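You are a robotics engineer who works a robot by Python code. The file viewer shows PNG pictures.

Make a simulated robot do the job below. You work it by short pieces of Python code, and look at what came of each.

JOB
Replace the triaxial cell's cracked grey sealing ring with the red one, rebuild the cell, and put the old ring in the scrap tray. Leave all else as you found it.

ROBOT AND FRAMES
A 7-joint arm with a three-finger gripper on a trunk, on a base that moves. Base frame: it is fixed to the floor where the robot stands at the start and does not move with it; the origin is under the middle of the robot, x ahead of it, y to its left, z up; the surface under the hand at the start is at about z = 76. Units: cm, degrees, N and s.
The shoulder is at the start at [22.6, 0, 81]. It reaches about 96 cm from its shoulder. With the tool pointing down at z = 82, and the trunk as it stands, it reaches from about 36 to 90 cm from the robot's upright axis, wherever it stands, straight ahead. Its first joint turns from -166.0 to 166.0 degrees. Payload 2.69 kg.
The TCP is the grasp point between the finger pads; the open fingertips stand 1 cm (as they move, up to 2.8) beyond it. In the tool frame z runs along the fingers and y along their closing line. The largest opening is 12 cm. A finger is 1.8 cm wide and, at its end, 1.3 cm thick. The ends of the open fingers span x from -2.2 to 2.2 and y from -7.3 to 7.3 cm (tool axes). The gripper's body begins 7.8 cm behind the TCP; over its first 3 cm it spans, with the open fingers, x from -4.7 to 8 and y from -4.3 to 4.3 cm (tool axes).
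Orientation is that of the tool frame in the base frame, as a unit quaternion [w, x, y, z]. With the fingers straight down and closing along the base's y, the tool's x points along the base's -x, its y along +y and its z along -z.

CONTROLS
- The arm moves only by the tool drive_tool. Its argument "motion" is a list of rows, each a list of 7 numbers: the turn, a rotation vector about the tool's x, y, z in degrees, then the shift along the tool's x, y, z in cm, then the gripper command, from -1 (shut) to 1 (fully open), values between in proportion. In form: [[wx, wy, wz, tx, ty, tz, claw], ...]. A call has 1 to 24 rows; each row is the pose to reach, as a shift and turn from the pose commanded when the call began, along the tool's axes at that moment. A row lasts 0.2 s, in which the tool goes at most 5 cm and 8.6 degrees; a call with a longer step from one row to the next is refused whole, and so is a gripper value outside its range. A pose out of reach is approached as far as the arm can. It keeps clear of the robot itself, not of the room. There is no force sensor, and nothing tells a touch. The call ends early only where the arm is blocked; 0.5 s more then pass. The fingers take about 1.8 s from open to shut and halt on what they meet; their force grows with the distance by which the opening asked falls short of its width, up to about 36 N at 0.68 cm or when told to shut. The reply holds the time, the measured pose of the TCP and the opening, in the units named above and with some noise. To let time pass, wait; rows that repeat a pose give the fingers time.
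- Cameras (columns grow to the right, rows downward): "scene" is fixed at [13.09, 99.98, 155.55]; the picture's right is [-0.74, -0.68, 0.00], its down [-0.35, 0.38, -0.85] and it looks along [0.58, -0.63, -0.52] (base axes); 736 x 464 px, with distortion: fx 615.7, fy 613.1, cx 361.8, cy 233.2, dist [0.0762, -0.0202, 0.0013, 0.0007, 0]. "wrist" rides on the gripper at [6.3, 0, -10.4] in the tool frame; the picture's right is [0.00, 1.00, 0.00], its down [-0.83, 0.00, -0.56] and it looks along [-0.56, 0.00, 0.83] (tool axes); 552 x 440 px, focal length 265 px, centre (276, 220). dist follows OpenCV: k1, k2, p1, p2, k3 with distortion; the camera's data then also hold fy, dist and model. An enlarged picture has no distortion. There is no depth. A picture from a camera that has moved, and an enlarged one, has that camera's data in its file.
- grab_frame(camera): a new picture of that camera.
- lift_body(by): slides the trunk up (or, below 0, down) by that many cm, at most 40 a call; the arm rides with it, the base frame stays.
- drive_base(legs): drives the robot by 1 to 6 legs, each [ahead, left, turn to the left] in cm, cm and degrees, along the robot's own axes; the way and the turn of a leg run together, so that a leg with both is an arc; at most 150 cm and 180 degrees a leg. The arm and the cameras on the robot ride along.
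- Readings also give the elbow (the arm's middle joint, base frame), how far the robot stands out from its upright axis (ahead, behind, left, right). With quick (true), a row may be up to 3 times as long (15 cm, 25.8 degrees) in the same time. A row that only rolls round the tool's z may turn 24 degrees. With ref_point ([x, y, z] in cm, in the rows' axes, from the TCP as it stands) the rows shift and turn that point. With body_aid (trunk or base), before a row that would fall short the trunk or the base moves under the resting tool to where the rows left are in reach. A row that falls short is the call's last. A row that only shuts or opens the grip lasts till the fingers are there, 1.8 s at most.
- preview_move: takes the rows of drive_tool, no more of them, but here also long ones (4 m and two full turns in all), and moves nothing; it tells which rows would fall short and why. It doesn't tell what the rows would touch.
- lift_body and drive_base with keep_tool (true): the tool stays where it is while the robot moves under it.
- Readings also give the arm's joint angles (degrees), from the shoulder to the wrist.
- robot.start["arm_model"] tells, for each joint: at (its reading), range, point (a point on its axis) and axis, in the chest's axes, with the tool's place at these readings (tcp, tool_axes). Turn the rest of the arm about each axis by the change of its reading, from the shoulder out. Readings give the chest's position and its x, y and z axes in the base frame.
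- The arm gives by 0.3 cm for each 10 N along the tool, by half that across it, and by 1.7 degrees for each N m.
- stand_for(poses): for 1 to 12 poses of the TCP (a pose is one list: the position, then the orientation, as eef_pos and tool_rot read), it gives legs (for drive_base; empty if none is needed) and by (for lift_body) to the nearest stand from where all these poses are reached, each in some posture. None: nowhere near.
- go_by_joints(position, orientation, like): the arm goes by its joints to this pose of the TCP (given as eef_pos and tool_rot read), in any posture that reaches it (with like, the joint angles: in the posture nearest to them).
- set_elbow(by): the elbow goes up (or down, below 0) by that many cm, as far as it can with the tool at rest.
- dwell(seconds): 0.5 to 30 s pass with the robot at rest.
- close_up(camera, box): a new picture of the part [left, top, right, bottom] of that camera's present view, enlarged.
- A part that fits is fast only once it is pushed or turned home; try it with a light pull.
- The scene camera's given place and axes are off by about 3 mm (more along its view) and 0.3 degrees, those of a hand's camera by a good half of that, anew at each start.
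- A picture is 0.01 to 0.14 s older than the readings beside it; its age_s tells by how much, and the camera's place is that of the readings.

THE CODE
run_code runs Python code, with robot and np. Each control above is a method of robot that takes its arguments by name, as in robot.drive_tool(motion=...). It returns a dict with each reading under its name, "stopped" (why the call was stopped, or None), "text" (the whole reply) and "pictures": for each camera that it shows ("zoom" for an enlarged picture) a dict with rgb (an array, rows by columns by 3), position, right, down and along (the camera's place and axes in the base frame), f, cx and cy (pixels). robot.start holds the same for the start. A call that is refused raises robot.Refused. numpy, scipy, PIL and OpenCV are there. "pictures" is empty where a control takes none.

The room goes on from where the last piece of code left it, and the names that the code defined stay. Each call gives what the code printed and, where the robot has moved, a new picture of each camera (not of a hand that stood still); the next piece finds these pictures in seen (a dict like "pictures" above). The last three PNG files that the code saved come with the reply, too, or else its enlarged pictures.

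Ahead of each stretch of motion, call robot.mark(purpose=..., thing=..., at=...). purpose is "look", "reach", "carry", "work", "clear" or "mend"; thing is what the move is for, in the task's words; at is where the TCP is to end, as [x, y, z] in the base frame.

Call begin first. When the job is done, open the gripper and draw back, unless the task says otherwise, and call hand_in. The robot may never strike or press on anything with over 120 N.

Request:
begin()

```text
The code runs in /workdir/runs/start0.
time_s: 0.0
eef_pos: [54.37, 14.36, 95.73]
tool_rot: [0.0, 0.0, 1.0, 0.0]
finger_gap: 11.99
joint angles: [39.2, 121.7, -52.1, 99.8, -47.9, 115.2, -98.5]
elbow: [46.75, -16.51, 101.78]
trunk travel left (down, up): [-38.7, 22.6]
robot x, y, heading: [-0.01, 0.37, 0.1]
stands out: [59.2, 30.6, 30.6, 30.6]
chest position: [12.54, 0.03, 81.04]
chest axes: [[1.0, 0.0, 0.0], [0.0, 1.0, 0.0], [0.0, 0.0, 1.0]]
at 0 s; pictures: scene, wrist
```

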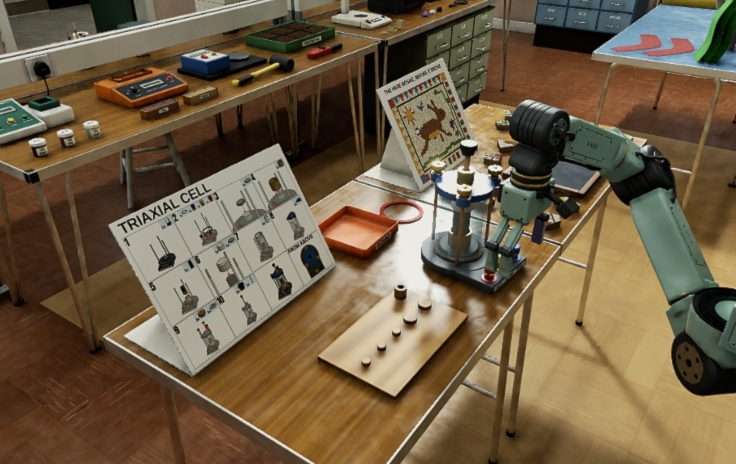

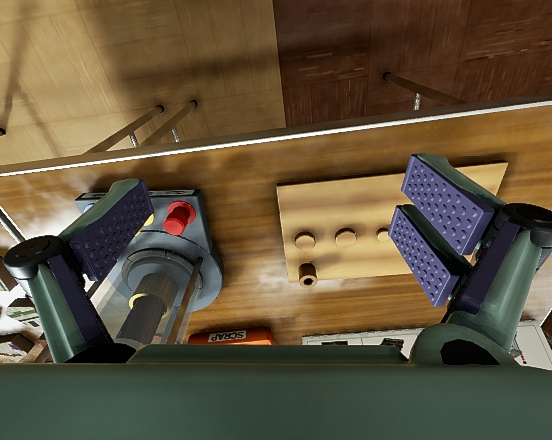

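```python
print(robot.start.keys())
print(robot.start['arm_model'])
from PIL import Image
def cu(cam, box, name):
    r = robot.close_up(camera=cam, box=box)
    z = r['pictures']['zoom']
    Image.fromarray(z['rgb']).save(name)
    print(name, z['rgb'].shape, {k:v for k,v in z.items() if k!='rgb'})
    return z
z1=cu('scene',[105,140,345,380],'board.png')
z2=cu('scene',[400,125,570,305],'cell.png')
z3=cu('scene',[300,180,480,400],'parts.png')
```

```text
dict_keys(['stopped', 'text', 'time_s', 'eef_pos', 'tool_rot', 'finger_gap', 'joint angles', 'elbow', 'trunk travel left (down, up)', 'robot x, y, heading', 'stands out', 'chest position', 'chest axes', 'pictures', 'arm_model'])
{'at': [39.23, 121.67, -52.13, 99.82, -47.92, 115.16, -98.45], 'range': [[-164.0, 164.0], [-66.0, 124.0], [-147.0, 147.0], [2.0, 147.0], [-164.0, 164.0], [-115.0, 115.0], [-172.0, 172.0]], 'point': [[10.0, 0.0, 10.0], [10.0, 0.0, 0.0], [17.12, -5.81, 5.67], [34.61, -16.5, 20.74], [38.59, -7.57, 27.78], [41.86, 14.34, 38.2], [41.86, 14.35, 31.2]], 'axis': [[0.0, 0.0, -1.0], [-0.6324, -0.7747, 0.0], [0.6593, -0.5382, 0.525], [-0.7093, -0.2135, 0.6718], [0.1335, 0.8951, 0.4254], [-0.9891, 0.1474, 0.0001], [-0.0001, 0.0002, -1.0]], 'slides': [False, False, False, False, False, False, False], 'tcp': [41.86, 14.35, 14.66], 'tool_axes': [[-1.0, 0.0004, 0.0001], [0.0004, 1.0, 0.0002], [-0.0001, 0.0002, -1.0]]}
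board.png (461, 736, 3) {'position': array([ 13.09,  99.98, 155.55]), 'right': array([-0.7361, -0.6768,  0.    ]), 'down': array([-0.3529,  0.3838, -0.8533]), 'along': array([ 0.5775, -0.6281, -0.5214]), 'f': 1181.7, 'cx': 627.5, 'cy': 179.3, 'age_s': 0.026}
cell.png (461, 736, 3) {'position': array([ 13.09,  99.98, 155.55]), 'right': array([-0.7361, -0.6768,  0.    ]), 'down': array([-0.3529,  0.3838, -0.8533]), 'along': array([ 0.5775, -0.6281, -0.5214]), 'f': 1572.9, 'cx': 55.7, 'cy': 276.9, 'age_s': 0.026}
parts.png (461, 736, 3) {'position': array([ 13.09,  99.98, 155.55]), 'right': array([-0.7361, -0.6768,  0.    ]), 'down': array([-0.3529,  0.3838, -0.8533]), 'along': array([ 0.5775, -0.6281, -0.5214]), 'f': 1290.9, 'cx': 309.2, 'cy': 111.9, 'age_s': 0.026}
at 0 s; pictures: board.png, cell.png, parts.png
```

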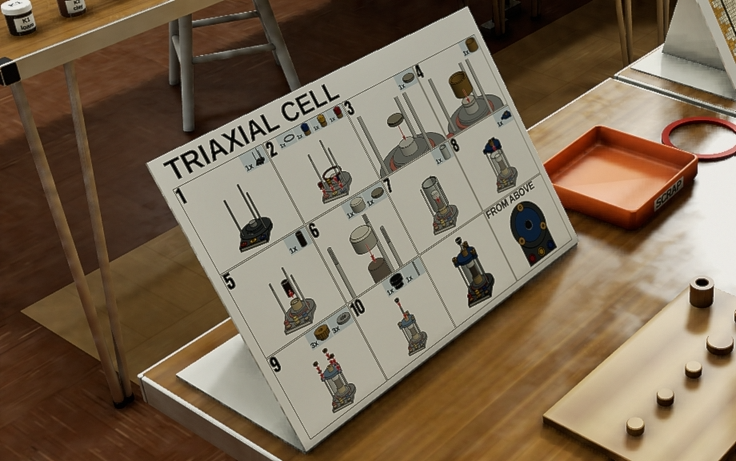

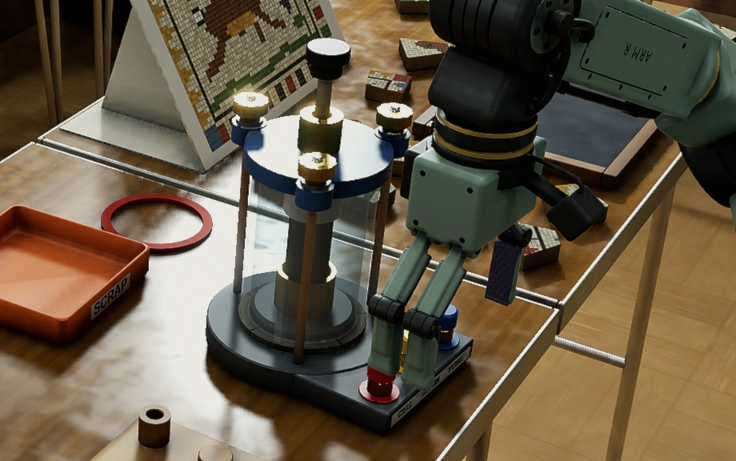

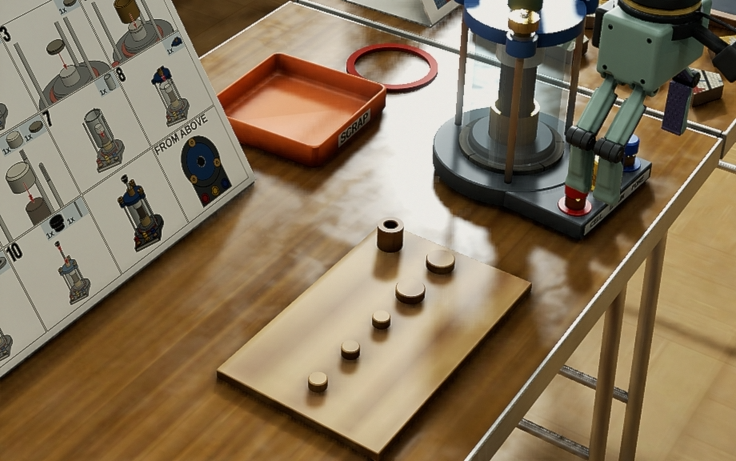

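```python
z=cu('scene',[115,185,235,275],'b1.png')
z=cu('scene',[200,150,320,240],'b2.png')
z=cu('scene',[150,240,270,330],'b3.png')
```

```text
b1.png (461, 736, 3) {'position': array([ 13.09,  99.98, 155.55]), 'right': array([-0.7361, -0.6768,  0.    ]), 'down': array([-0.3529,  0.3838, -0.8533]), 'along': array([ 0.5775, -0.6281, -0.5214]), 'f': 3150.0, 'cx': 1316.0, 'cy': 247.1, 'age_s': 0.026}
b2.png (461, 736, 3) {'position': array([ 13.09,  99.98, 155.55]), 'right': array([-0.7361, -0.6768,  0.    ]), 'down': array([-0.3529,  0.3838, -0.8533]), 'along': array([ 0.5775, -0.6281, -0.5214]), 'f': 3144.3, 'cx': 885.7, 'cy': 426.0, 'age_s': 0.026}
b3.png (461, 736, 3) {'position': array([ 13.09,  99.98, 155.55]), 'right': array([-0.7361, -0.6768,  0.    ]), 'down': array([-0.3529,  0.3838, -0.8533]), 'along': array([ 0.5775, -0.6281, -0.5214]), 'f': 3150.0, 'cx': 1139.4, 'cy': -34.5, 'age_s': 0.026}
at 0 s; pictures: b1.png, b2.png, b3.png
```

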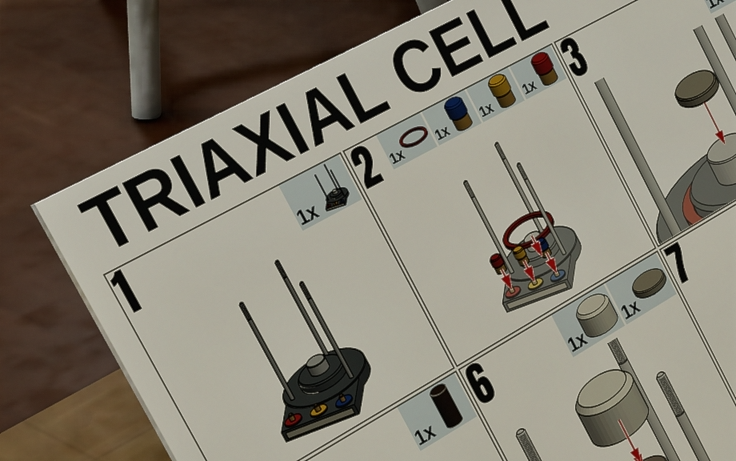

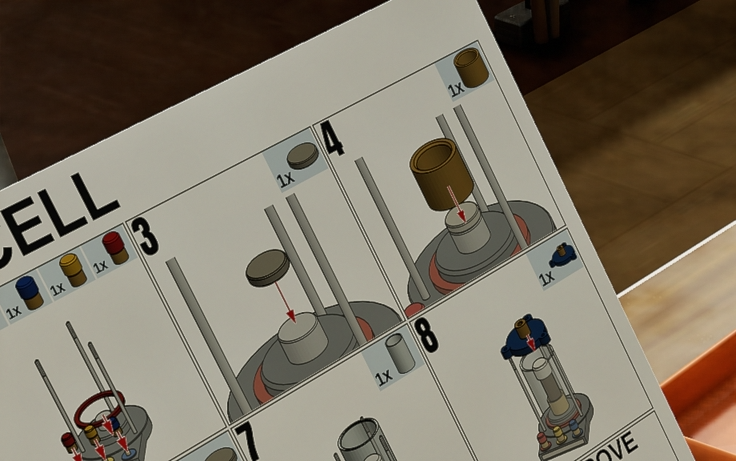

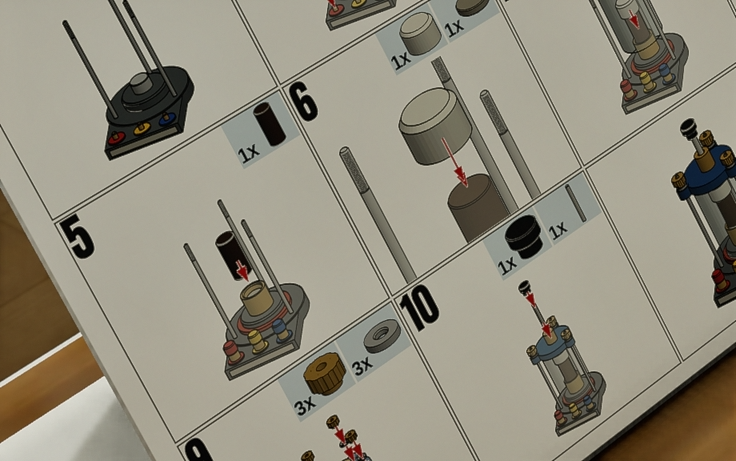

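```python
z=cu('scene',[230,210,350,300],'b4.png')
z=cu('scene',[165,280,285,370],'b5.png')
z=cu('scene',[415,135,525,212],'c1.png')
```

```text
b4.png (461, 736, 3) {'position': array([ 13.09,  99.98, 155.55]), 'right': array([-0.7361, -0.6768,  0.    ]), 'down': array([-0.3529,  0.3838, -0.8533]), 'along': array([ 0.5775, -0.6281, -0.5214]), 'f': 3141.5, 'cx': 733.3, 'cy': 118.8, 'age_s': 0.026}
b5.png (461, 736, 3) {'position': array([ 13.09,  99.98, 155.55]), 'right': array([-0.7361, -0.6768,  0.    ]), 'down': array([-0.3529,  0.3838, -0.8533]), 'along': array([ 0.5775, -0.6281, -0.5214]), 'f': 3150.0, 'cx': 1063.0, 'cy': -238.2, 'age_s': 0.026}
c1.png (461, 736, 3) {'position': array([ 13.09,  99.98, 155.55]), 'right': array([-0.7361, -0.6768,  0.    ]), 'down': array([-0.3529,  0.3838, -0.8533]), 'along': array([ 0.5775, -0.6281, -0.5214]), 'f': 3675.0, 'cx': -274.7, 'cy': 587.3, 'age_s': 0.026}
at 0 s; pictures: b4.png, b5.png, c1.png
```

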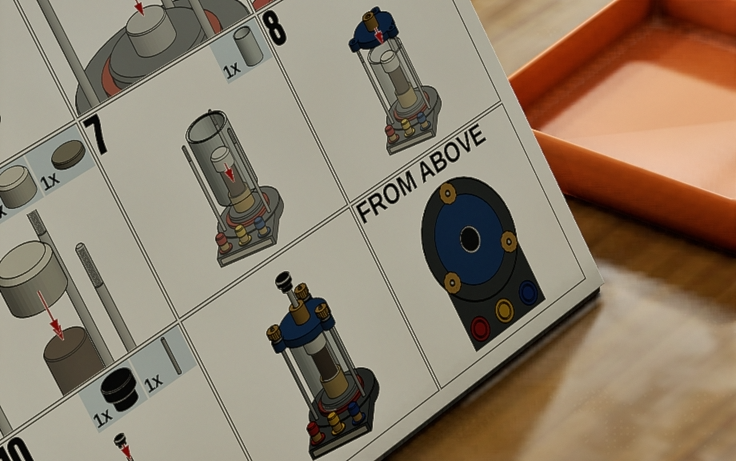

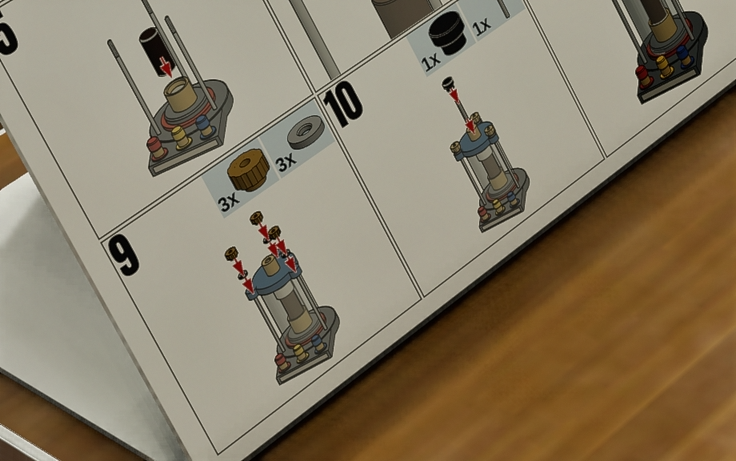

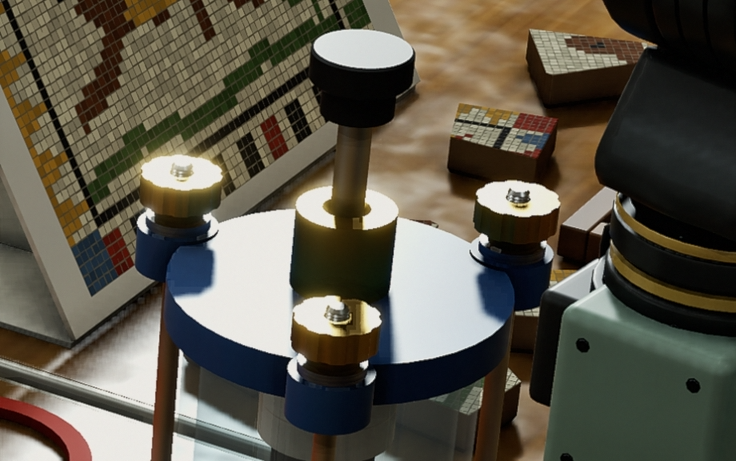

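```python
z=cu('scene',[415,215,535,297],'c2.png')
z=cu('scene',[345,275,465,375],'p1.png')
z=cu('scene',[315,185,435,265],'r1.png')
```

```text
c2.png (461, 736, 3) {'position': array([ 13.09,  99.98, 155.55]), 'right': array([-0.7361, -0.6768,  0.    ]), 'down': array([-0.3529,  0.3838, -0.8533]), 'along': array([ 0.5775, -0.6281, -0.5214]), 'f': 3450.7, 'cx': -263.2, 'cy': 102.4, 'age_s': 0.026}
p1.png (461, 736, 3) {'position': array([ 13.09,  99.98, 155.55]), 'right': array([-0.7361, -0.6768,  0.    ]), 'down': array([-0.3529,  0.3838, -0.8533]), 'along': array([ 0.5775, -0.6281, -0.5214]), 'f': 2841.1, 'cx': 169.4, 'cy': -193.1, 'age_s': 0.026}
r1.png (461, 736, 3) {'position': array([ 13.09,  99.98, 155.55]), 'right': array([-0.7361, -0.6768,  0.    ]), 'down': array([-0.3529,  0.3838, -0.8533]), 'along': array([ 0.5775, -0.6281, -0.5214]), 'f': 3534.2, 'cx': 292.4, 'cy': 277.7, 'age_s': 0.026}
at 0 s; pictures: c2.png, p1.png, r1.png
```

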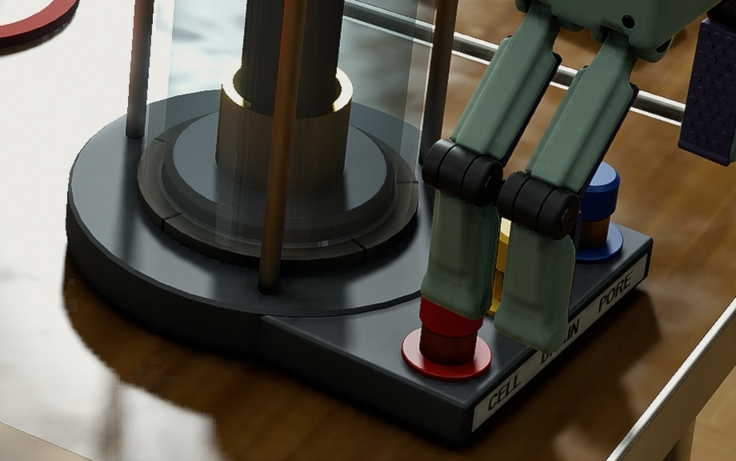

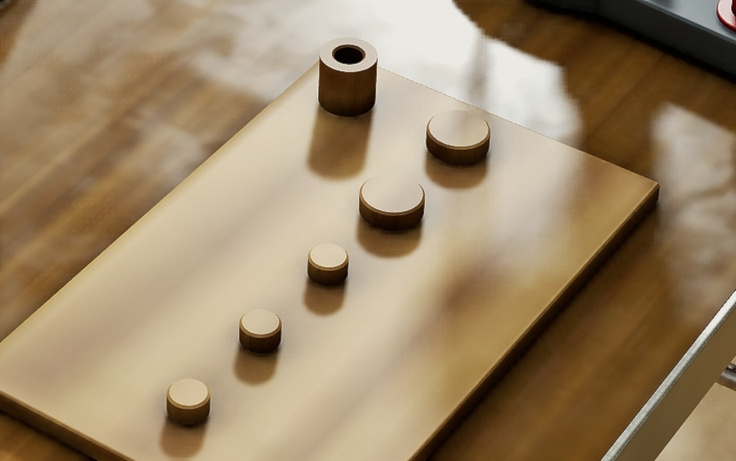

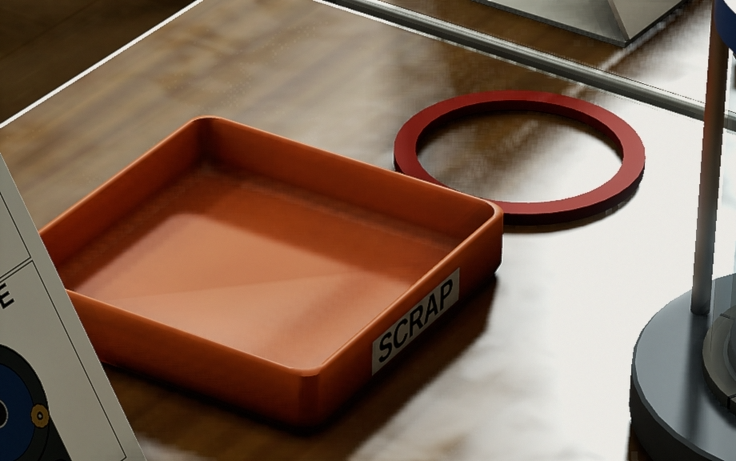

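```python
z=cu('wrist',[60,170,260,350],'w1.png')
z=cu('wrist',[260,150,460,310],'w2.png')
for k,v in robot.start['pictures'].items():
    print(k,{a:b for a,b in v.items() if a!='rgb'})
print(robot.start['text'])
```

```text
w1.png (440, 552, 3) {'position': array([ 47.99,  14.39, 106.03]), 'right': array([-0.0048,  1.    , -0.0014]), 'down': array([0.8312, 0.0048, 0.556 ]), 'along': array([ 0.556 ,  0.0015, -0.8312]), 'f': 648.6, 'cx': 559.6, 'cy': 122.2, 'age_s': 0.017}
w2.png (440, 552, 3) {'position': array([ 47.99,  14.39, 106.03]), 'right': array([-0.0048,  1.    , -0.0014]), 'down': array([0.8312, 0.0048, 0.556 ]), 'along': array([ 0.556 ,  0.0015, -0.8312]), 'f': 729.6, 'cx': 45.0, 'cy': 192.5, 'age_s': 0.017}
scene {'position': array([ 13.09,  99.98, 155.55]), 'right': array([-0.7361, -0.6768,  0.    ]), 'down': array([-0.3529,  0.3838, -0.8533]), 'along': array([ 0.5775, -0.6281, -0.5214]), 'f': 615.7, 'cx': 361.8, 'cy': 233.2, 'fy': 613.1, 'dist': array([ 0.0762, -0.0202,  0.0013,  0.0007,  0.    ]), 'model': 'radial', 'age_s': 0.026}
wrist {'position': array([ 47.99,  14.39, 106.03]), 'right': array([-0.0048,  1.    , -0.0014]), 'down': array([0.8312, 0.0048, 0.556 ]), 'along': array([ 0.556 ,  0.0015, -0.8312]), 'f': 265.3, 'cx': 276.0, 'cy': 220.0, 'age_s': 0.017}
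time_s: 0.0
eef_pos: [54.37, 14.36, 95.73]
tool_rot: [0.0, 0.0, 1.0, 0.0]
finger_gap: 11.99
joint angles: [39.2, 121.7, -52.1, 99.8, -47.9, 115.2, -98.5]
elbow: [46.75, -16.51, 101.78]
trunk travel left (down, up): [-38.7, 22.6]
robot x, y, heading: [-0.01, 0.37, 0.1]
stands out: [59.2, 30.6, 30.6, 30.6]
chest position: [12.54, 0.03, 81.04]
chest axes: [[1.0, 0.0, 0.0], [0.0, 1.0, 0.0], [0.0, 0.0, 1.0]]
at 0 s; pictures: w1.png, w2.png
```

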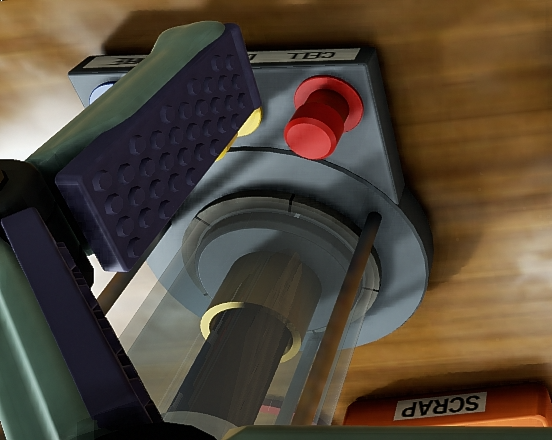

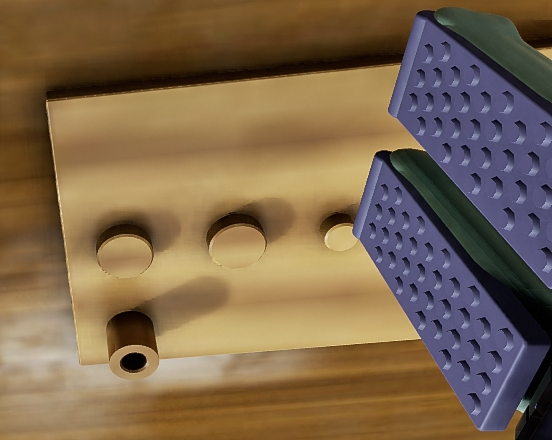

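```python
import cv2, pickle
from scipy.spatial.transform import Rotation as Rot
from scipy.optimize import least_squares
from PIL import ImageDraw
np.set_printoptions(precision=2,suppress=True,linewidth=160)
def ray(p,u,v):
    if 'dist' in p and p.get('dist') is not None and np.any(p['dist']):
        K=np.array([[p['f'],0,p['cx']],[0,p.get('fy',p['f']),p['cy']],[0,0,1]])
        x,y=cv2.undistortPoints(np.array([[[u,v]]],float),K,np.array(p['dist']))[0,0]
    else:
        x=(u-p['cx'])/p['f'];y=(v-p['cy'])/p.get('fy',p['f'])
    d=np.array(p['along'])+x*np.array(p['right'])+y*np.array(p['down'])
    return np.array(p['position'],float),d/np.linalg.norm(d)
def proj(p,P):
    P=np.atleast_2d(np.array(P,float))-p['position']
    c=np.stack([P@p['right'],P@p['down'],P@p['along']],1)
    if 'dist' in p and p.get('dist') is not None and np.any(p['dist']):
        K=np.array([[p['f'],0,p['cx']],[0,p.get('fy',p['f']),p['cy']],[0,0,1]])
        return cv2.projectPoints(c,np.zeros(3),np.zeros(3),K,np.array(p['dist']))[0][:,0]
    return np.stack([p['cx']+p['f']*c[:,0]/c[:,2],p['cy']+p.get('fy',p['f'])*c[:,1]/c[:,2]],1)
def onz(p,u,v,z):
    o,d=ray(p,u,v);return o+d*(z-o[2])/d[2]
def tri(*obs):
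    A=np.zeros((3,3));b=np.zeros(3);R=[]
    for p,u,v in obs:
        o,d=ray(p,u,v);M=np.eye(3)-np.outer(d,d);A+=M;b+=M@o;R.append((o,M))
    X=np.linalg.solve(A,b)
    return X,[round(float(np.linalg.norm(M@(X-o))),2) for o,M in R]
def cu(cam, box, name=None):
    r = robot.close_up(camera=cam, box=box)
    z = r['pictures']['zoom']
    if name: Image.fromarray(z['rgb']).save(name)
    return z
S_c2=cu('scene',[415,215,535,297]);S_p1=cu('scene',[345,275,465,375]);S_r1=cu('scene',[315,185,435,265]);S_c1=cu('scene',[415,135,525,212]);S_cell=cu('scene',[400,125,570,305]);S_parts=cu('scene',[300,180,480,400])
W1=cu('wrist',[60,170,260,350]);W2=cu('wrist',[260,150,460,310])
print('socket top',tri((S_p1,348,54),(W2,133,361)))
print('big1',tri((S_p1,458,129),(W2,125,257)))
print('big2',tri((S_p1,392,194),(W2,236,246)))
print('small1',tri((S_p1,328,256),(W2,340,235)))
print('board corner',tri((S_p1,659,186),(W2,47,100)))
print('cell blk corner',tri((S_c2,468,405),(W1,369,62)))
print('red disc',tri((S_c2,447,352),(W1,329,104)))
print('rod base',tri((S_c2,268,288),(W1,374,217)))
for n in ['b','c']: pass
import os;print(os.listdir('.'))
```

```text
socket top (array([76.5 , 19.02, 79.63]), [0.3, 0.3])
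big1 (array([70.7 , 18.38, 78.18]), [0.25, 0.25])
big2 (array([70.07, 23.75, 78.09]), [0.26, 0.26])
small1 (array([69.46, 28.69, 78.06]), [0.31, 0.31])
board corner (array([62.62, 14.53, 77.21]), [0.2, 0.2])
cell blk corner (array([62.92,  5.43, 79.07]), [0.23, 0.23])
red disc (array([65.35,  3.04, 79.  ]), [0.25, 0.25])
rod base (array([72.97,  3.99, 78.83]), [0.26, 0.26])
['p1.png', 'now.json', '.link', 'b4.png', 'r1.png', 'w2.png', '.new', 'parts.png', '.mark', 'c2.png', '.shown', 'board.png', 'b2.png', 'printed.txt', 'cell.png', 'c1.png', 'pics', 'b3.png', 'b1.png', 'w1.png', 'b5.png']
at 0 s; pictures: 021_zoom.png, 022_zoom.png, 023_zoom.png
```

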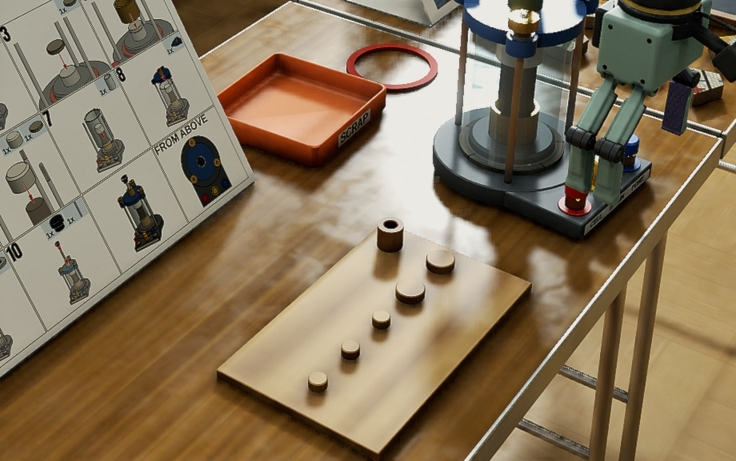

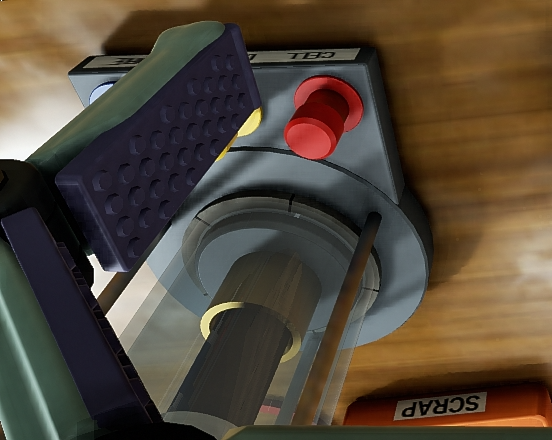

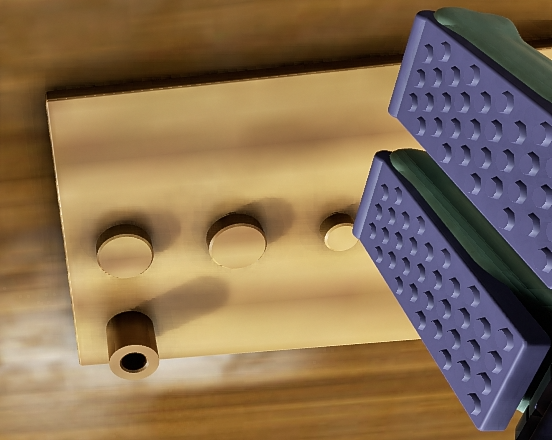

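```python
def onvert(p,u,v,xy):
    o,d=ray(p,u,v); t=((np.array(xy)-o[:2])@d[:2])/(d[:2]@d[:2]); return o+t*d
zb=78.8
rA=onz(S_c2,268,288,zb); rB=onz(S_c2,135,134,zb)
print(rA,rB,np.linalg.norm(rA-rB))
print('rodA top',onvert(S_c1,337,306,rA[:2]),'rodB top',onvert(S_c1,182,164,rB[:2]))
print('nutA top',onvert(S_c1,337,316,rA[:2]),'nutB top',onvert(S_c1,181,172,rB[:2]))
zt=onvert(S_c1,337,306,rA[:2])[2]
tops=[onz(S_c1,337,306,zt),onz(S_c1,182,164,zt),onz(S_c1,518,191,zt)]
print(tops); C=np.mean(tops,0);print('C',C,[np.linalg.norm(t-C) for t in tops],[np.degrees(np.arctan2(*(t-C)[1::-1])) for t in tops])
print('knob top',onvert(S_c1,363,48,C[:2]),'bush top',onvert(S_c1,346,207,C[:2]),'lid top',onvert(S_c1,341,288,C[:2]))
def width(p,u0,u1,v,xy):
    a=onvert(p,(u0+u1)/2,v,xy); dd=(a-p['position'])@p['along']; return (u1-u0)/p['f']*dd
print('knob',width(S_c1,310,416,55,C[:2]),'knob lower',width(S_c1,320,397,100,C[:2]),'piston',width(S_c1,335,368,160,C[:2]),'bush',width(S_c1,294,398,210,C[:2]),'lid',width(S_c1,166,515,290,C[:2]))
print('nut',width(S_c1,292,382,318,rA[:2]),'lug',width(S_c1,286,376,380,rA[:2]),'rod',width(S_c1,313,336,450,rA[:2]))
print('ring',width(S_c2,138,419,185,C[:2]),'sleeve',width(S_c2,220,352,95,C[:2]), 'cyl',width(S_c2,168,421,60,C[:2]))
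for z in [76.6]:
    a=onz(S_r1,394,156,z);b=onz(S_r1,646,150,z);print(a,b,np.linalg.norm(a-b),(a+b)/2)
    a=onz(S_r1,415,156,z);b=onz(S_r1,624,152,z);print(a,b,np.linalg.norm(a-b))
for uv in [(203,116),(503,205),(312,375)]: print(onz(S_r1,*uv,79))
for uv in [(328,256),(260,323),(188,393),(392,194),(458,129)]: print(onz(S_p1,*uv,78.1))
for uv in [(217,371),(531,285),(379,453)]: print(onz(S_parts,*uv,77.2))
print('socket', width(S_p1,319,378,54,[76.5,19]),width(S_p1,333,364,54,[76.5,19]),'big',width(S_p1,426,491,130,[70.7,18.4]),'small',width(S_p1,307,349,258,[69.5,28.7]))
z=cu('scene',[450,175,490,205],'n1.png')
z=cu('scene',[445,135,495,185],'n2.png')
z=cu('scene',[430,180,500,260],'n3.png')
```

```text
[73.32  3.7  78.8 ] [84.05 -1.93 78.8 ] 12.119479260102956
rodA top [73.34  3.71 98.54] rodB top [84.05 -1.93 98.54]
nutA top [73.31  3.69 98.16] nutB top [84.06 -1.92 98.22]
[array([73.34,  3.71, 98.54]), array([84.06, -1.94, 98.54]), array([73.74, -8.3 , 98.54])]
C [77.04 -2.17 98.54] [np.float64(6.955738507167423), np.float64(7.014479995774737), np.float64(6.95587484731244)] [np.float64(122.18452508665422), np.float64(1.9060595867075212), np.float64(-118.3743293671782)]
knob top [ 77.    -2.2  105.07] bush top [77.05 -2.17 98.98] lid top [76.96 -2.23 95.78]
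knob 3.6788205733832955 knob lower 2.6908658804609007 piston 1.1640435199079484 bush 3.697329541021415 lid 12.56310077488516
nut 3.066527949016349 lug 3.0970838529758553 rod 0.800470073900648
ring 11.473687816830605 sleeve 5.304391234287801 cyl 10.10104627738255
[104.31  -6.05  76.6 ] [ 96.23 -14.23  76.6 ] 11.501717235970773 [100.27 -10.14  76.6 ]
[103.61  -6.69  76.6 ] [ 96.85 -13.41  76.6 ] 9.525473749574275
[110.26   0.23  79.  ]
[95.27 -2.77 79.  ]
[92.28 12.7  79.  ]
[69.81 28.56 78.1 ]
[69.19 33.57 78.1 ]
[68.6  38.53 78.1 ]
[70.39 23.6  78.1 ]
[71.07 18.12 78.1 ]
[76.35 43.11 77.2 ]
[62.84 14.59 77.2 ]
[59.71 40.89 77.2 ]
socket 2.6354490468918605 1.3847274653160622 big 2.8542050933934093 small 1.7393751424261616
at 0 s; pictures: n1.png, n2.png, n3.png
```

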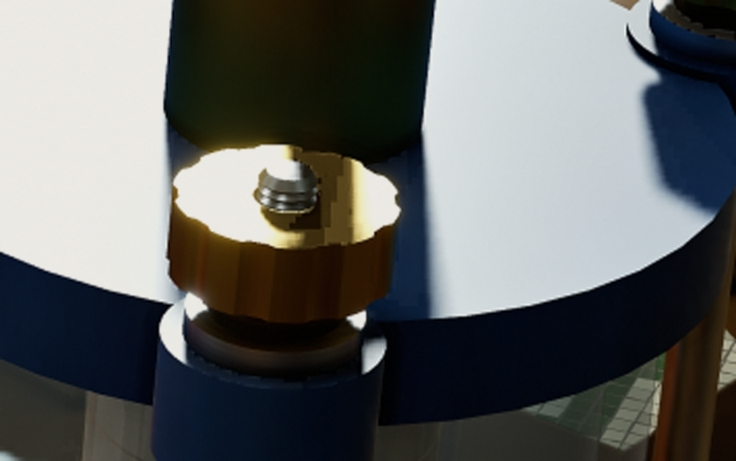

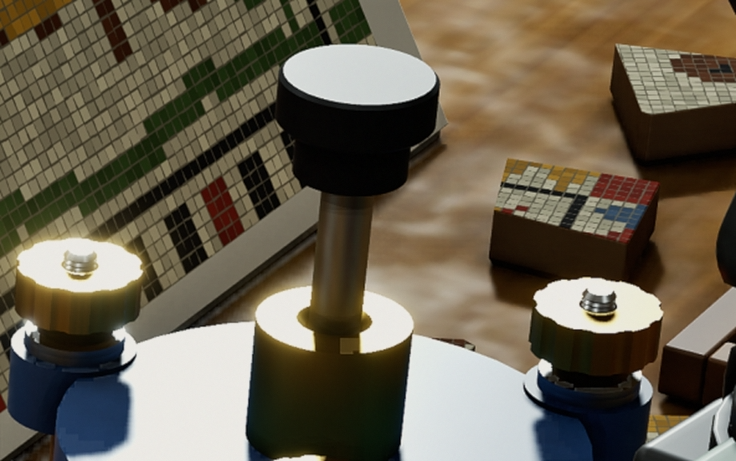

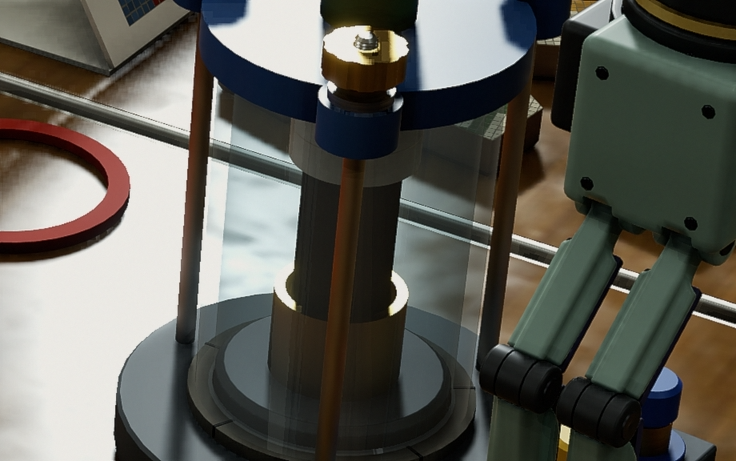

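```python
AM=robot.start['arm_model']
JAT=np.array(AM['at']);JR=np.array(AM['range']);JP=np.array(AM['point']);JA=np.array(AM['axis']);JA/=np.linalg.norm(JA,axis=1)[:,None]
T0p=np.array(AM['tcp']);T0R=np.array(AM['tool_axes']).T
def fk(q,chest):
    R=np.eye(3);t=np.zeros(3);pts=[]
    for i in range(7):
        pts.append(R@JP[i]+t+chest)
        Ri=Rot.from_rotvec(JA[i]*np.radians(q[i]-JAT[i])).as_matrix()
        t=t+R@(JP[i]-Ri@JP[i]);R=R@Ri
    return R@T0p+t+chest,R@T0R,pts
def Rdown(yaw=0,tilt=0):
    # yaw: turn about world z from the start orientation; tilt>0: fingers point ahead (away from camera side)
    return (Rot.from_euler('z',yaw,degrees=True)*Rot.from_euler('y',-tilt,degrees=True)).as_matrix()@np.diag([-1.,1,-1])
def quat(R):
    x,y,z,w=Rot.from_matrix(R).as_quat();return [w,x,y,z]
def mat(q): return Rot.from_quat([q[1],q[2],q[3],q[0]]).as_matrix()
def ik(p,R,q0,chest):
    def f(q):
        a,b,_=fk(q,chest);return np.r_[a-p,20*Rot.from_matrix(b@R.T).as_rotvec(),0.002*(q-q0)]
    s=least_squares(f,np.clip(q0,JR[:,0]+.1,JR[:,1]-.1),bounds=(JR[:,0],JR[:,1]));return s.x,np.linalg.norm(s.fun[:6])
q0=np.array(robot.start['joint angles'])
for dx,dz in [(15,20),(18,20),(15,12),(20,15)]:
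    ch=np.array([12.54+dx,0,81.04+dz]);print('stand',dx,dz)
    for nm,p in [('knob',[77,-2,105]),('hi',[77,-2,118]),('nutB',[84,-2,100]),('ring',[77,-2,80]),('red',[100,-10,78]),('redhi',[100,-10,104]),('tray',[101,6,80]),('board',[69,38,80]),('b2',[65,18,80])]:
        q,e=ik(np.array(p,float),Rdown(),q0,ch);print(nm,q.round(0),round(e,2),fk(q,ch)[2][3])
S0=robot.start['pictures']['scene'];Wr0=robot.start['pictures']['wrist']
print('table edge',onz(Wr0,0,174,76),onz(Wr0,551,102,76),onz(S0,562,248,76),onz(S0,400,455,76))
z=cu('scene',[475,95,605,290],'g1.png')
G1=z
z=cu('scene',[470,180,590,290],'g2.png');G2=z
```

```text
stand 15 20
knob [  59.  105.  -57.  108.  -64.  115. -121.] 0.0 [ 57.91 -27.84 111.91]
hi [  62.  124.  -57.   90.  -51.  115. -132.] 0.82 [ 53.68 -23.98 122.77]
nutB [  54.  104.  -68.  100.  -72.  109. -129.] 0.0 [ 60.33 -26.28 110.94]
ring [  65.   94.  -88.  125.  -86.   89. -121.] 0.0 [ 55.64 -31.2  103.75]
red [  44.   92.  -92.   69.  -87.   89. -154.] 0.0 [ 65.98 -22.31 102.17]
redhi [  35.  111.  -81.   48.  -80.  110. -163.] 0.0 [ 66.88 -16.37 114.43]
tray [  28.   93.  -91.   68.  -86.   90. -141.] 0.0 [ 70.83 -13.97 103.11]
board [  2.  95. -90. 105. -85.  88. -77.] 0.0 [ 73.49   2.11 104.38]
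b2 [ 36.  96. -88. 137. -84.  87. -79.] 0.0 [ 68.67 -17.96 105.11]
stand 18 20
knob [  61.  104.  -55.  113.  -61.  115. -118.] 0.0 [ 59.52 -28.86 111.76]
hi [  66.  124.  -53.   95.  -48.  115. -129.] 0.67 [ 54.85 -24.99 122.92]
nutB [  57.  103.  -65.  106.  -70.  110. -125.] 0.0 [ 62.05 -27.55 110.33]
ring [  69.   94.  -88.  130.  -85.   89. -118.] 0.0 [ 56.95 -32.12 103.72]
red [  49.   92.  -92.   78.  -87.   88. -150.] 0.0 [ 66.94 -24.68 102.34]
redhi [  42.  110.  -77.   60.  -78.  110. -157.] 0.0 [ 67.8  -19.77 114.25]
tray [  33.   94.  -91.   77.  -86.   90. -136.] 0.0 [ 72.65 -16.48 103.27]
board [  1.  96. -90. 109. -85.  88. -73.] 0.0 [ 76.44   2.61 104.58]
b2 [ 35.  97. -87. 141. -84.  86. -73.] 0.0 [ 71.91 -17.46 105.39]
stand 15 12
knob [  60.  118.  -57.   97.  -55.  115. -127.] 0.0 [ 55.39 -25.48 111.49]
hi [  63.  124.  -49.   84.  -52.  115. -132.] 4.88 [ 53.03 -24.11 115.1 ]
nutB [  52.  110.  -63.   91.  -67.  115. -131.] 0.0 [ 60.57 -24.1  107.07]
ring [  65.   96.  -76.  122.  -77.   98. -121.] 0.0 [ 55.92 -30.81  97.66]
red [  43.   97.  -87.   67.  -84.   95. -155.] 0.0 [ 66.   -21.8   97.84]
redhi [  26.  119.  -88.   30.  -76.  115. -172.] 0.51 [ 67.16 -10.72 110.8 ]
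tray [  27.   99.  -87.   65.  -83.   97. -142.] 0.0 [ 70.69 -13.21  98.92]
board [  2. 103. -85. 103. -76.  92. -79.] 0.0 [ 72.62   2.05 101.61]
b2 [ 37. 104. -76. 134. -70.  90. -81.] 0.0 [ 67.34 -18.09 102.65]
stand 20 15
knob [  65.  112.  -52.  109.  -53.  115. -119.] 0.0 [ 59.   -28.3  111.41]
hi [  69.  124.  -46.   94.  -46.  115. -128.] 3.13 [ 55.05 -25.7  118.19]
nutB [  57.  105.  -59.  104.  -66.  115. -123.] 0.0 [ 63.85 -27.09 107.01]
ring [  70.   94.  -78.  133.  -79.   96. -116.] 0.0 [ 58.02 -32.52  99.37]
red [  52.   95.  -88.   83.  -85.   93. -148.] 0.0 [ 67.55 -25.88  99.57]
redhi [  42.  114.  -75.   58.  -76.  115. -157.] 0.0 [ 68.88 -19.3  111.59]
tray [  35.   97.  -87.   81.  -83.   94. -133.] 0.0 [ 73.77 -17.65 100.68]
board [  1. 102. -87. 110. -78.  89. -70.] 0.0 [ 77.83   2.92 103.42]
b2 [ 35. 103. -79. 143. -73.  86. -72.] 0.0 [ 73.05 -17.24 104.97]
table edge [ 61.51 -19.32  76.  ] [53.03 43.2  76.  ] [ 61.81 -22.96  76.  ] [52.17 48.76 76.  ]
at 0 s; pictures: g1.png, g2.png
```

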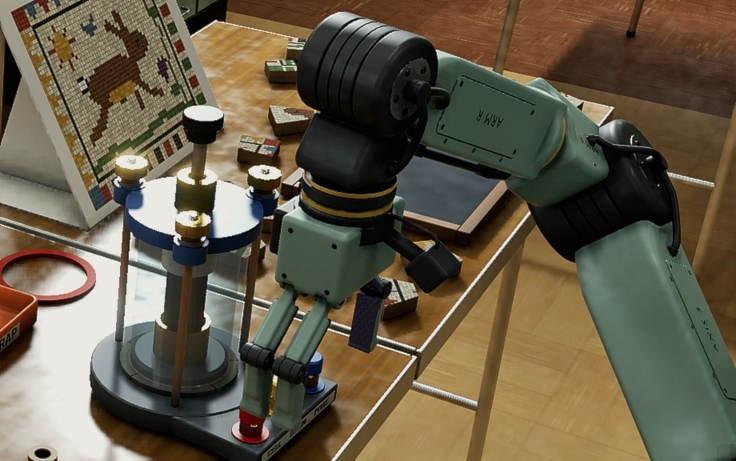

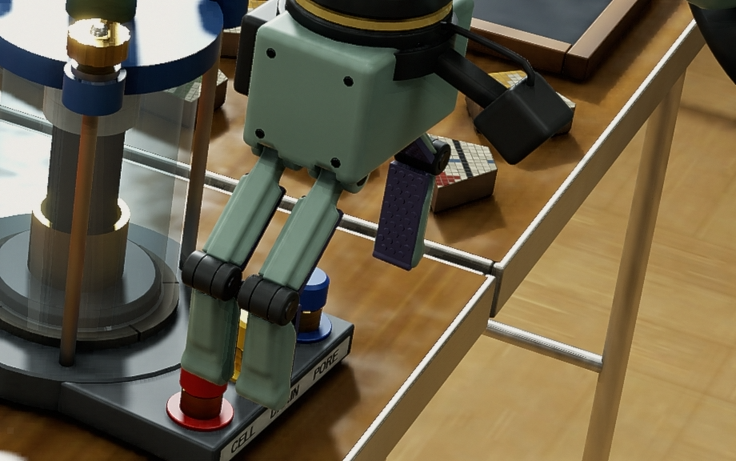

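```python
def overlay(p,segs,name,scale=1,pts=None):
    im=Image.fromarray(p['rgb']).resize((p['rgb'].shape[1]*scale,p['rgb'].shape[0]*scale),Image.BICUBIC);d=ImageDraw.Draw(im)
    for s in segs:
        col=(0,255,0)
        if isinstance(s,tuple): s,col=s
        uv=(proj(p,s)+0.5)*scale-0.5
        if len(uv)==1: u,v=uv[0];d.line([u-4,v,u+4,v],fill=col);d.line([u,v-4,u,v+4],fill=col)
        else: d.line([tuple(x) for x in uv],fill=col)
    im.save(name)
def circ(c,r,n=60): 
    a=np.linspace(0,2*np.pi,n);return np.array(c)+np.stack([r*np.cos(a),r*np.sin(a),0*a],1)
tp=np.array(robot.start['eef_pos']);tR=mat(robot.start['tool_rot'])
def T(pts): return np.atleast_2d(pts)@tR.T+tp
def rect(x0,x1,y0,y1,z): return T([[x0,y0,z],[x1,y0,z],[x1,y1,z],[x0,y1,z],[x0,y0,z]])
segs=[(rect(-2.2,2.2,6,7.3,1),(255,0,0)),(rect(-.9,.9,-6,-7.3,1),(255,0,0)),rect(-4.7,8,-4.3,4.3,-7.8),(rect(-4.7,8,-4.3,4.3,-10.8),(0,255,255)),(T([[0,0,1],[0,0,-24]]),(255,255,0))]
for z_,r_ in [(-14,3.3),(-16.5,3.3),(-23.5,4)]: segs.append((circ(T([0,0,z_])[0],r_),(255,0,255)))
overlay(G1,segs,'o1.png',2)
Wf=cu('wrist',[380,140,552,320]);Wg=cu('wrist',[0,160,172,340])
overlay(Wf,[(rect(0.4,2.2,6,7.3,1),(255,0,0)),(rect(-2.2,-.4,6,7.3,1),(255,0,0)),T([[0.4,6,1],[0.4,6,-3],[2.2,6,-3],[2.2,6,1]]),T([[-0.4,6,1],[-0.4,6,-3],[-2.2,6,-3],[-2.2,6,1]])],'o2.png',2)
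overlay(Wg,[(rect(-.9,.9,-6,-7.3,1),(255,0,0)),T([[0.9,-6,1],[0.9,-6,-3],[-.9,-6,-3],[-.9,-6,1]])],'o3.png',2)
```

```text
at 0 s; pictures: o1.png, o2.png, o3.png
```

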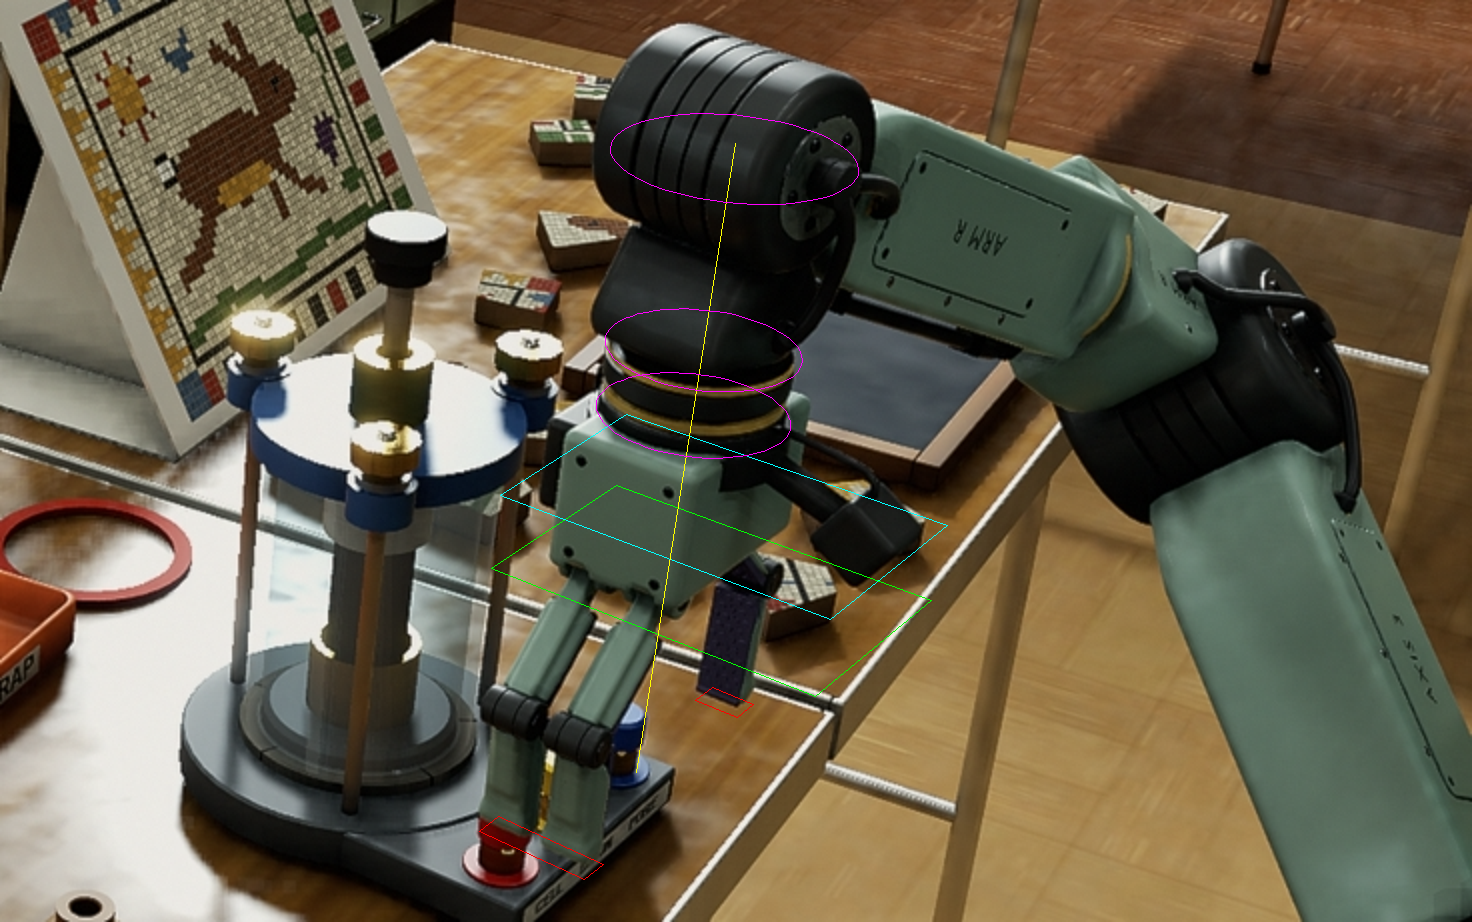

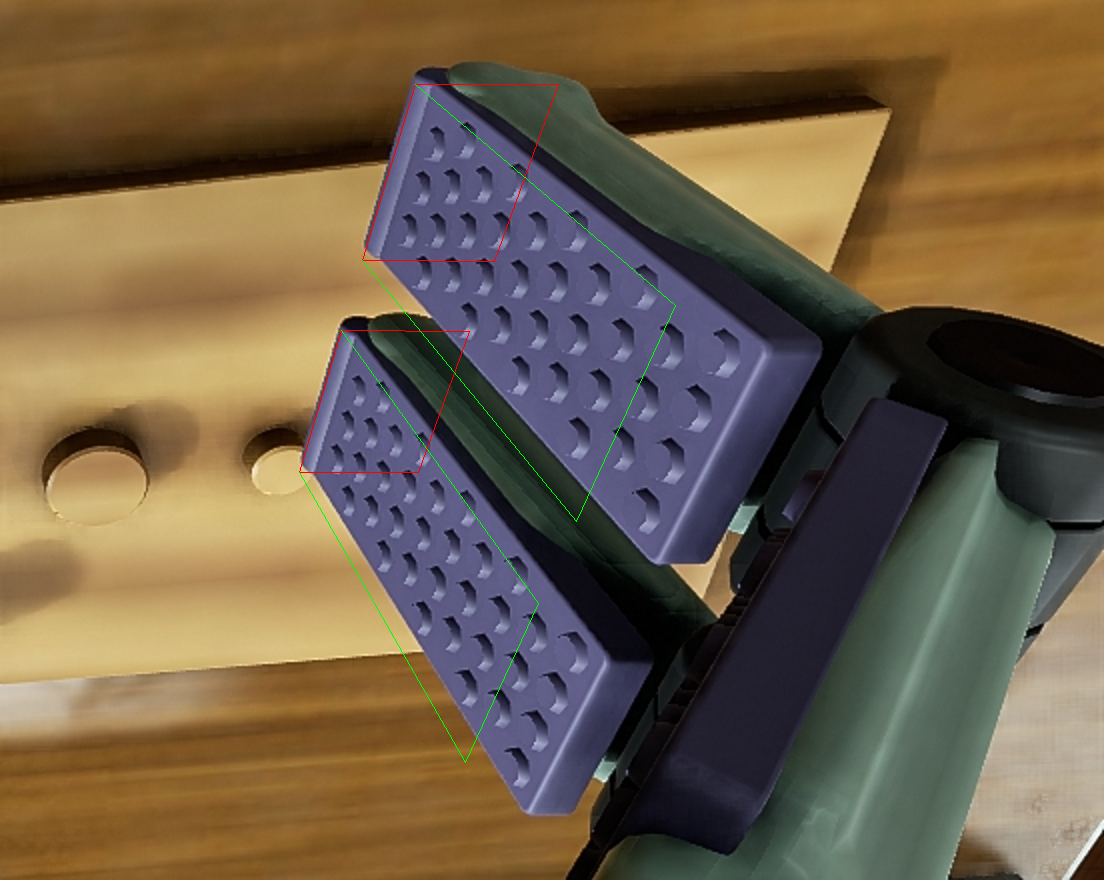

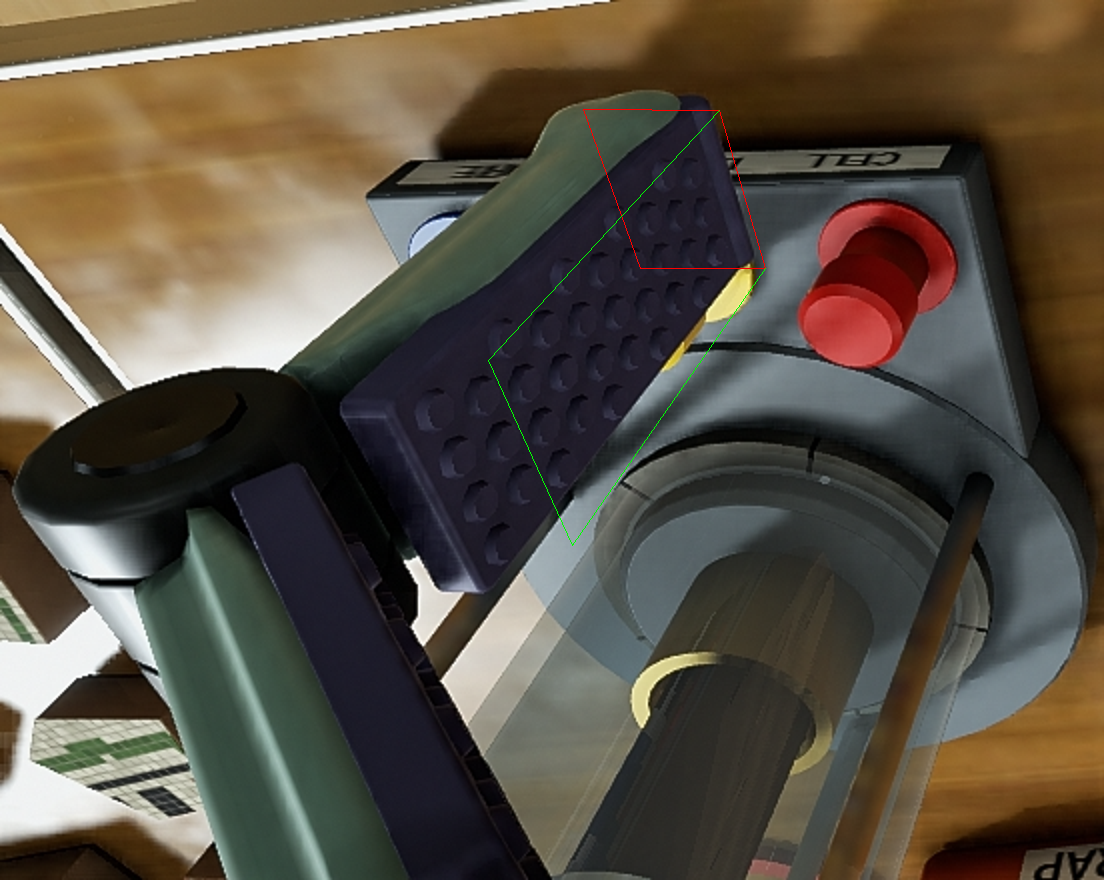

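```python
for i in range(4):
    r=robot.grab_frame(camera='wrist');p=r['pictures']['wrist']
    print({k:v for k,v in r.items() if k not in('pictures','text')}, p['position'],p['right'].round(4).tolist(),p['along'].round(4).tolist())
print('instr board foot',onz(S0,335,266,76),onz(S0,192,376,76))
print('table corner',onz(S0,104,340,76),'far edge',onz(S0,322,488,76),'joint',onz(S0,357,179,76))
# top view of table from scene
xs=np.arange(120,45,-0.1);ys=np.arange(80,-35,-0.1)
X,Y=np.meshgrid(xs,ys,indexing='ij');P=np.stack([X.ravel(),Y.ravel(),0*X.ravel()+76],1)
uv=proj(S0,P).astype(np.float32).reshape(len(xs),len(ys),2)
im=cv2.remap(S0['rgb'],uv[...,0],uv[...,1],cv2.INTER_CUBIC);im=Image.fromarray(im);d=ImageDraw.Draw(im)
for x in range(50,121,10): d.line([0,(120-x)*10,1150,(120-x)*10],fill=(0,255,0));d.text((2,(120-x)*10),str(x))
for y in range(-30,81,10): d.line([(80-y)*10,0,(80-y)*10,750],fill=(0,255,0));d.text(((80-y)*10+2,10),str(y))
im.save('top.png')
```

```text
{'stopped': None, 'taken': ''} [ 47.99  14.39 106.03] [-0.0048, 1.0, -0.0014] [0.556, 0.0015, -0.8312]
{'stopped': None, 'taken': ''} [ 47.99  14.39 106.03] [-0.0048, 1.0, -0.0014] [0.556, 0.0015, -0.8312]
{'stopped': None, 'taken': ''} [ 47.99  14.39 106.03] [-0.0048, 1.0, -0.0014] [0.556, 0.0015, -0.8312]
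{'stopped': None, 'taken': ''} [ 47.99  14.39 106.03] [-0.0048, 1.0, -0.0014] [0.556, 0.0015, -0.8312]
instr board foot [95.96 18.87 76.  ] [90.33 60.69 76.  ]
table corner [110.89  66.29  76.  ] far edge [56.91 60.94 76.  ] joint [122.69 -17.16  76.  ]
at 0 s; pictures: top.png
```

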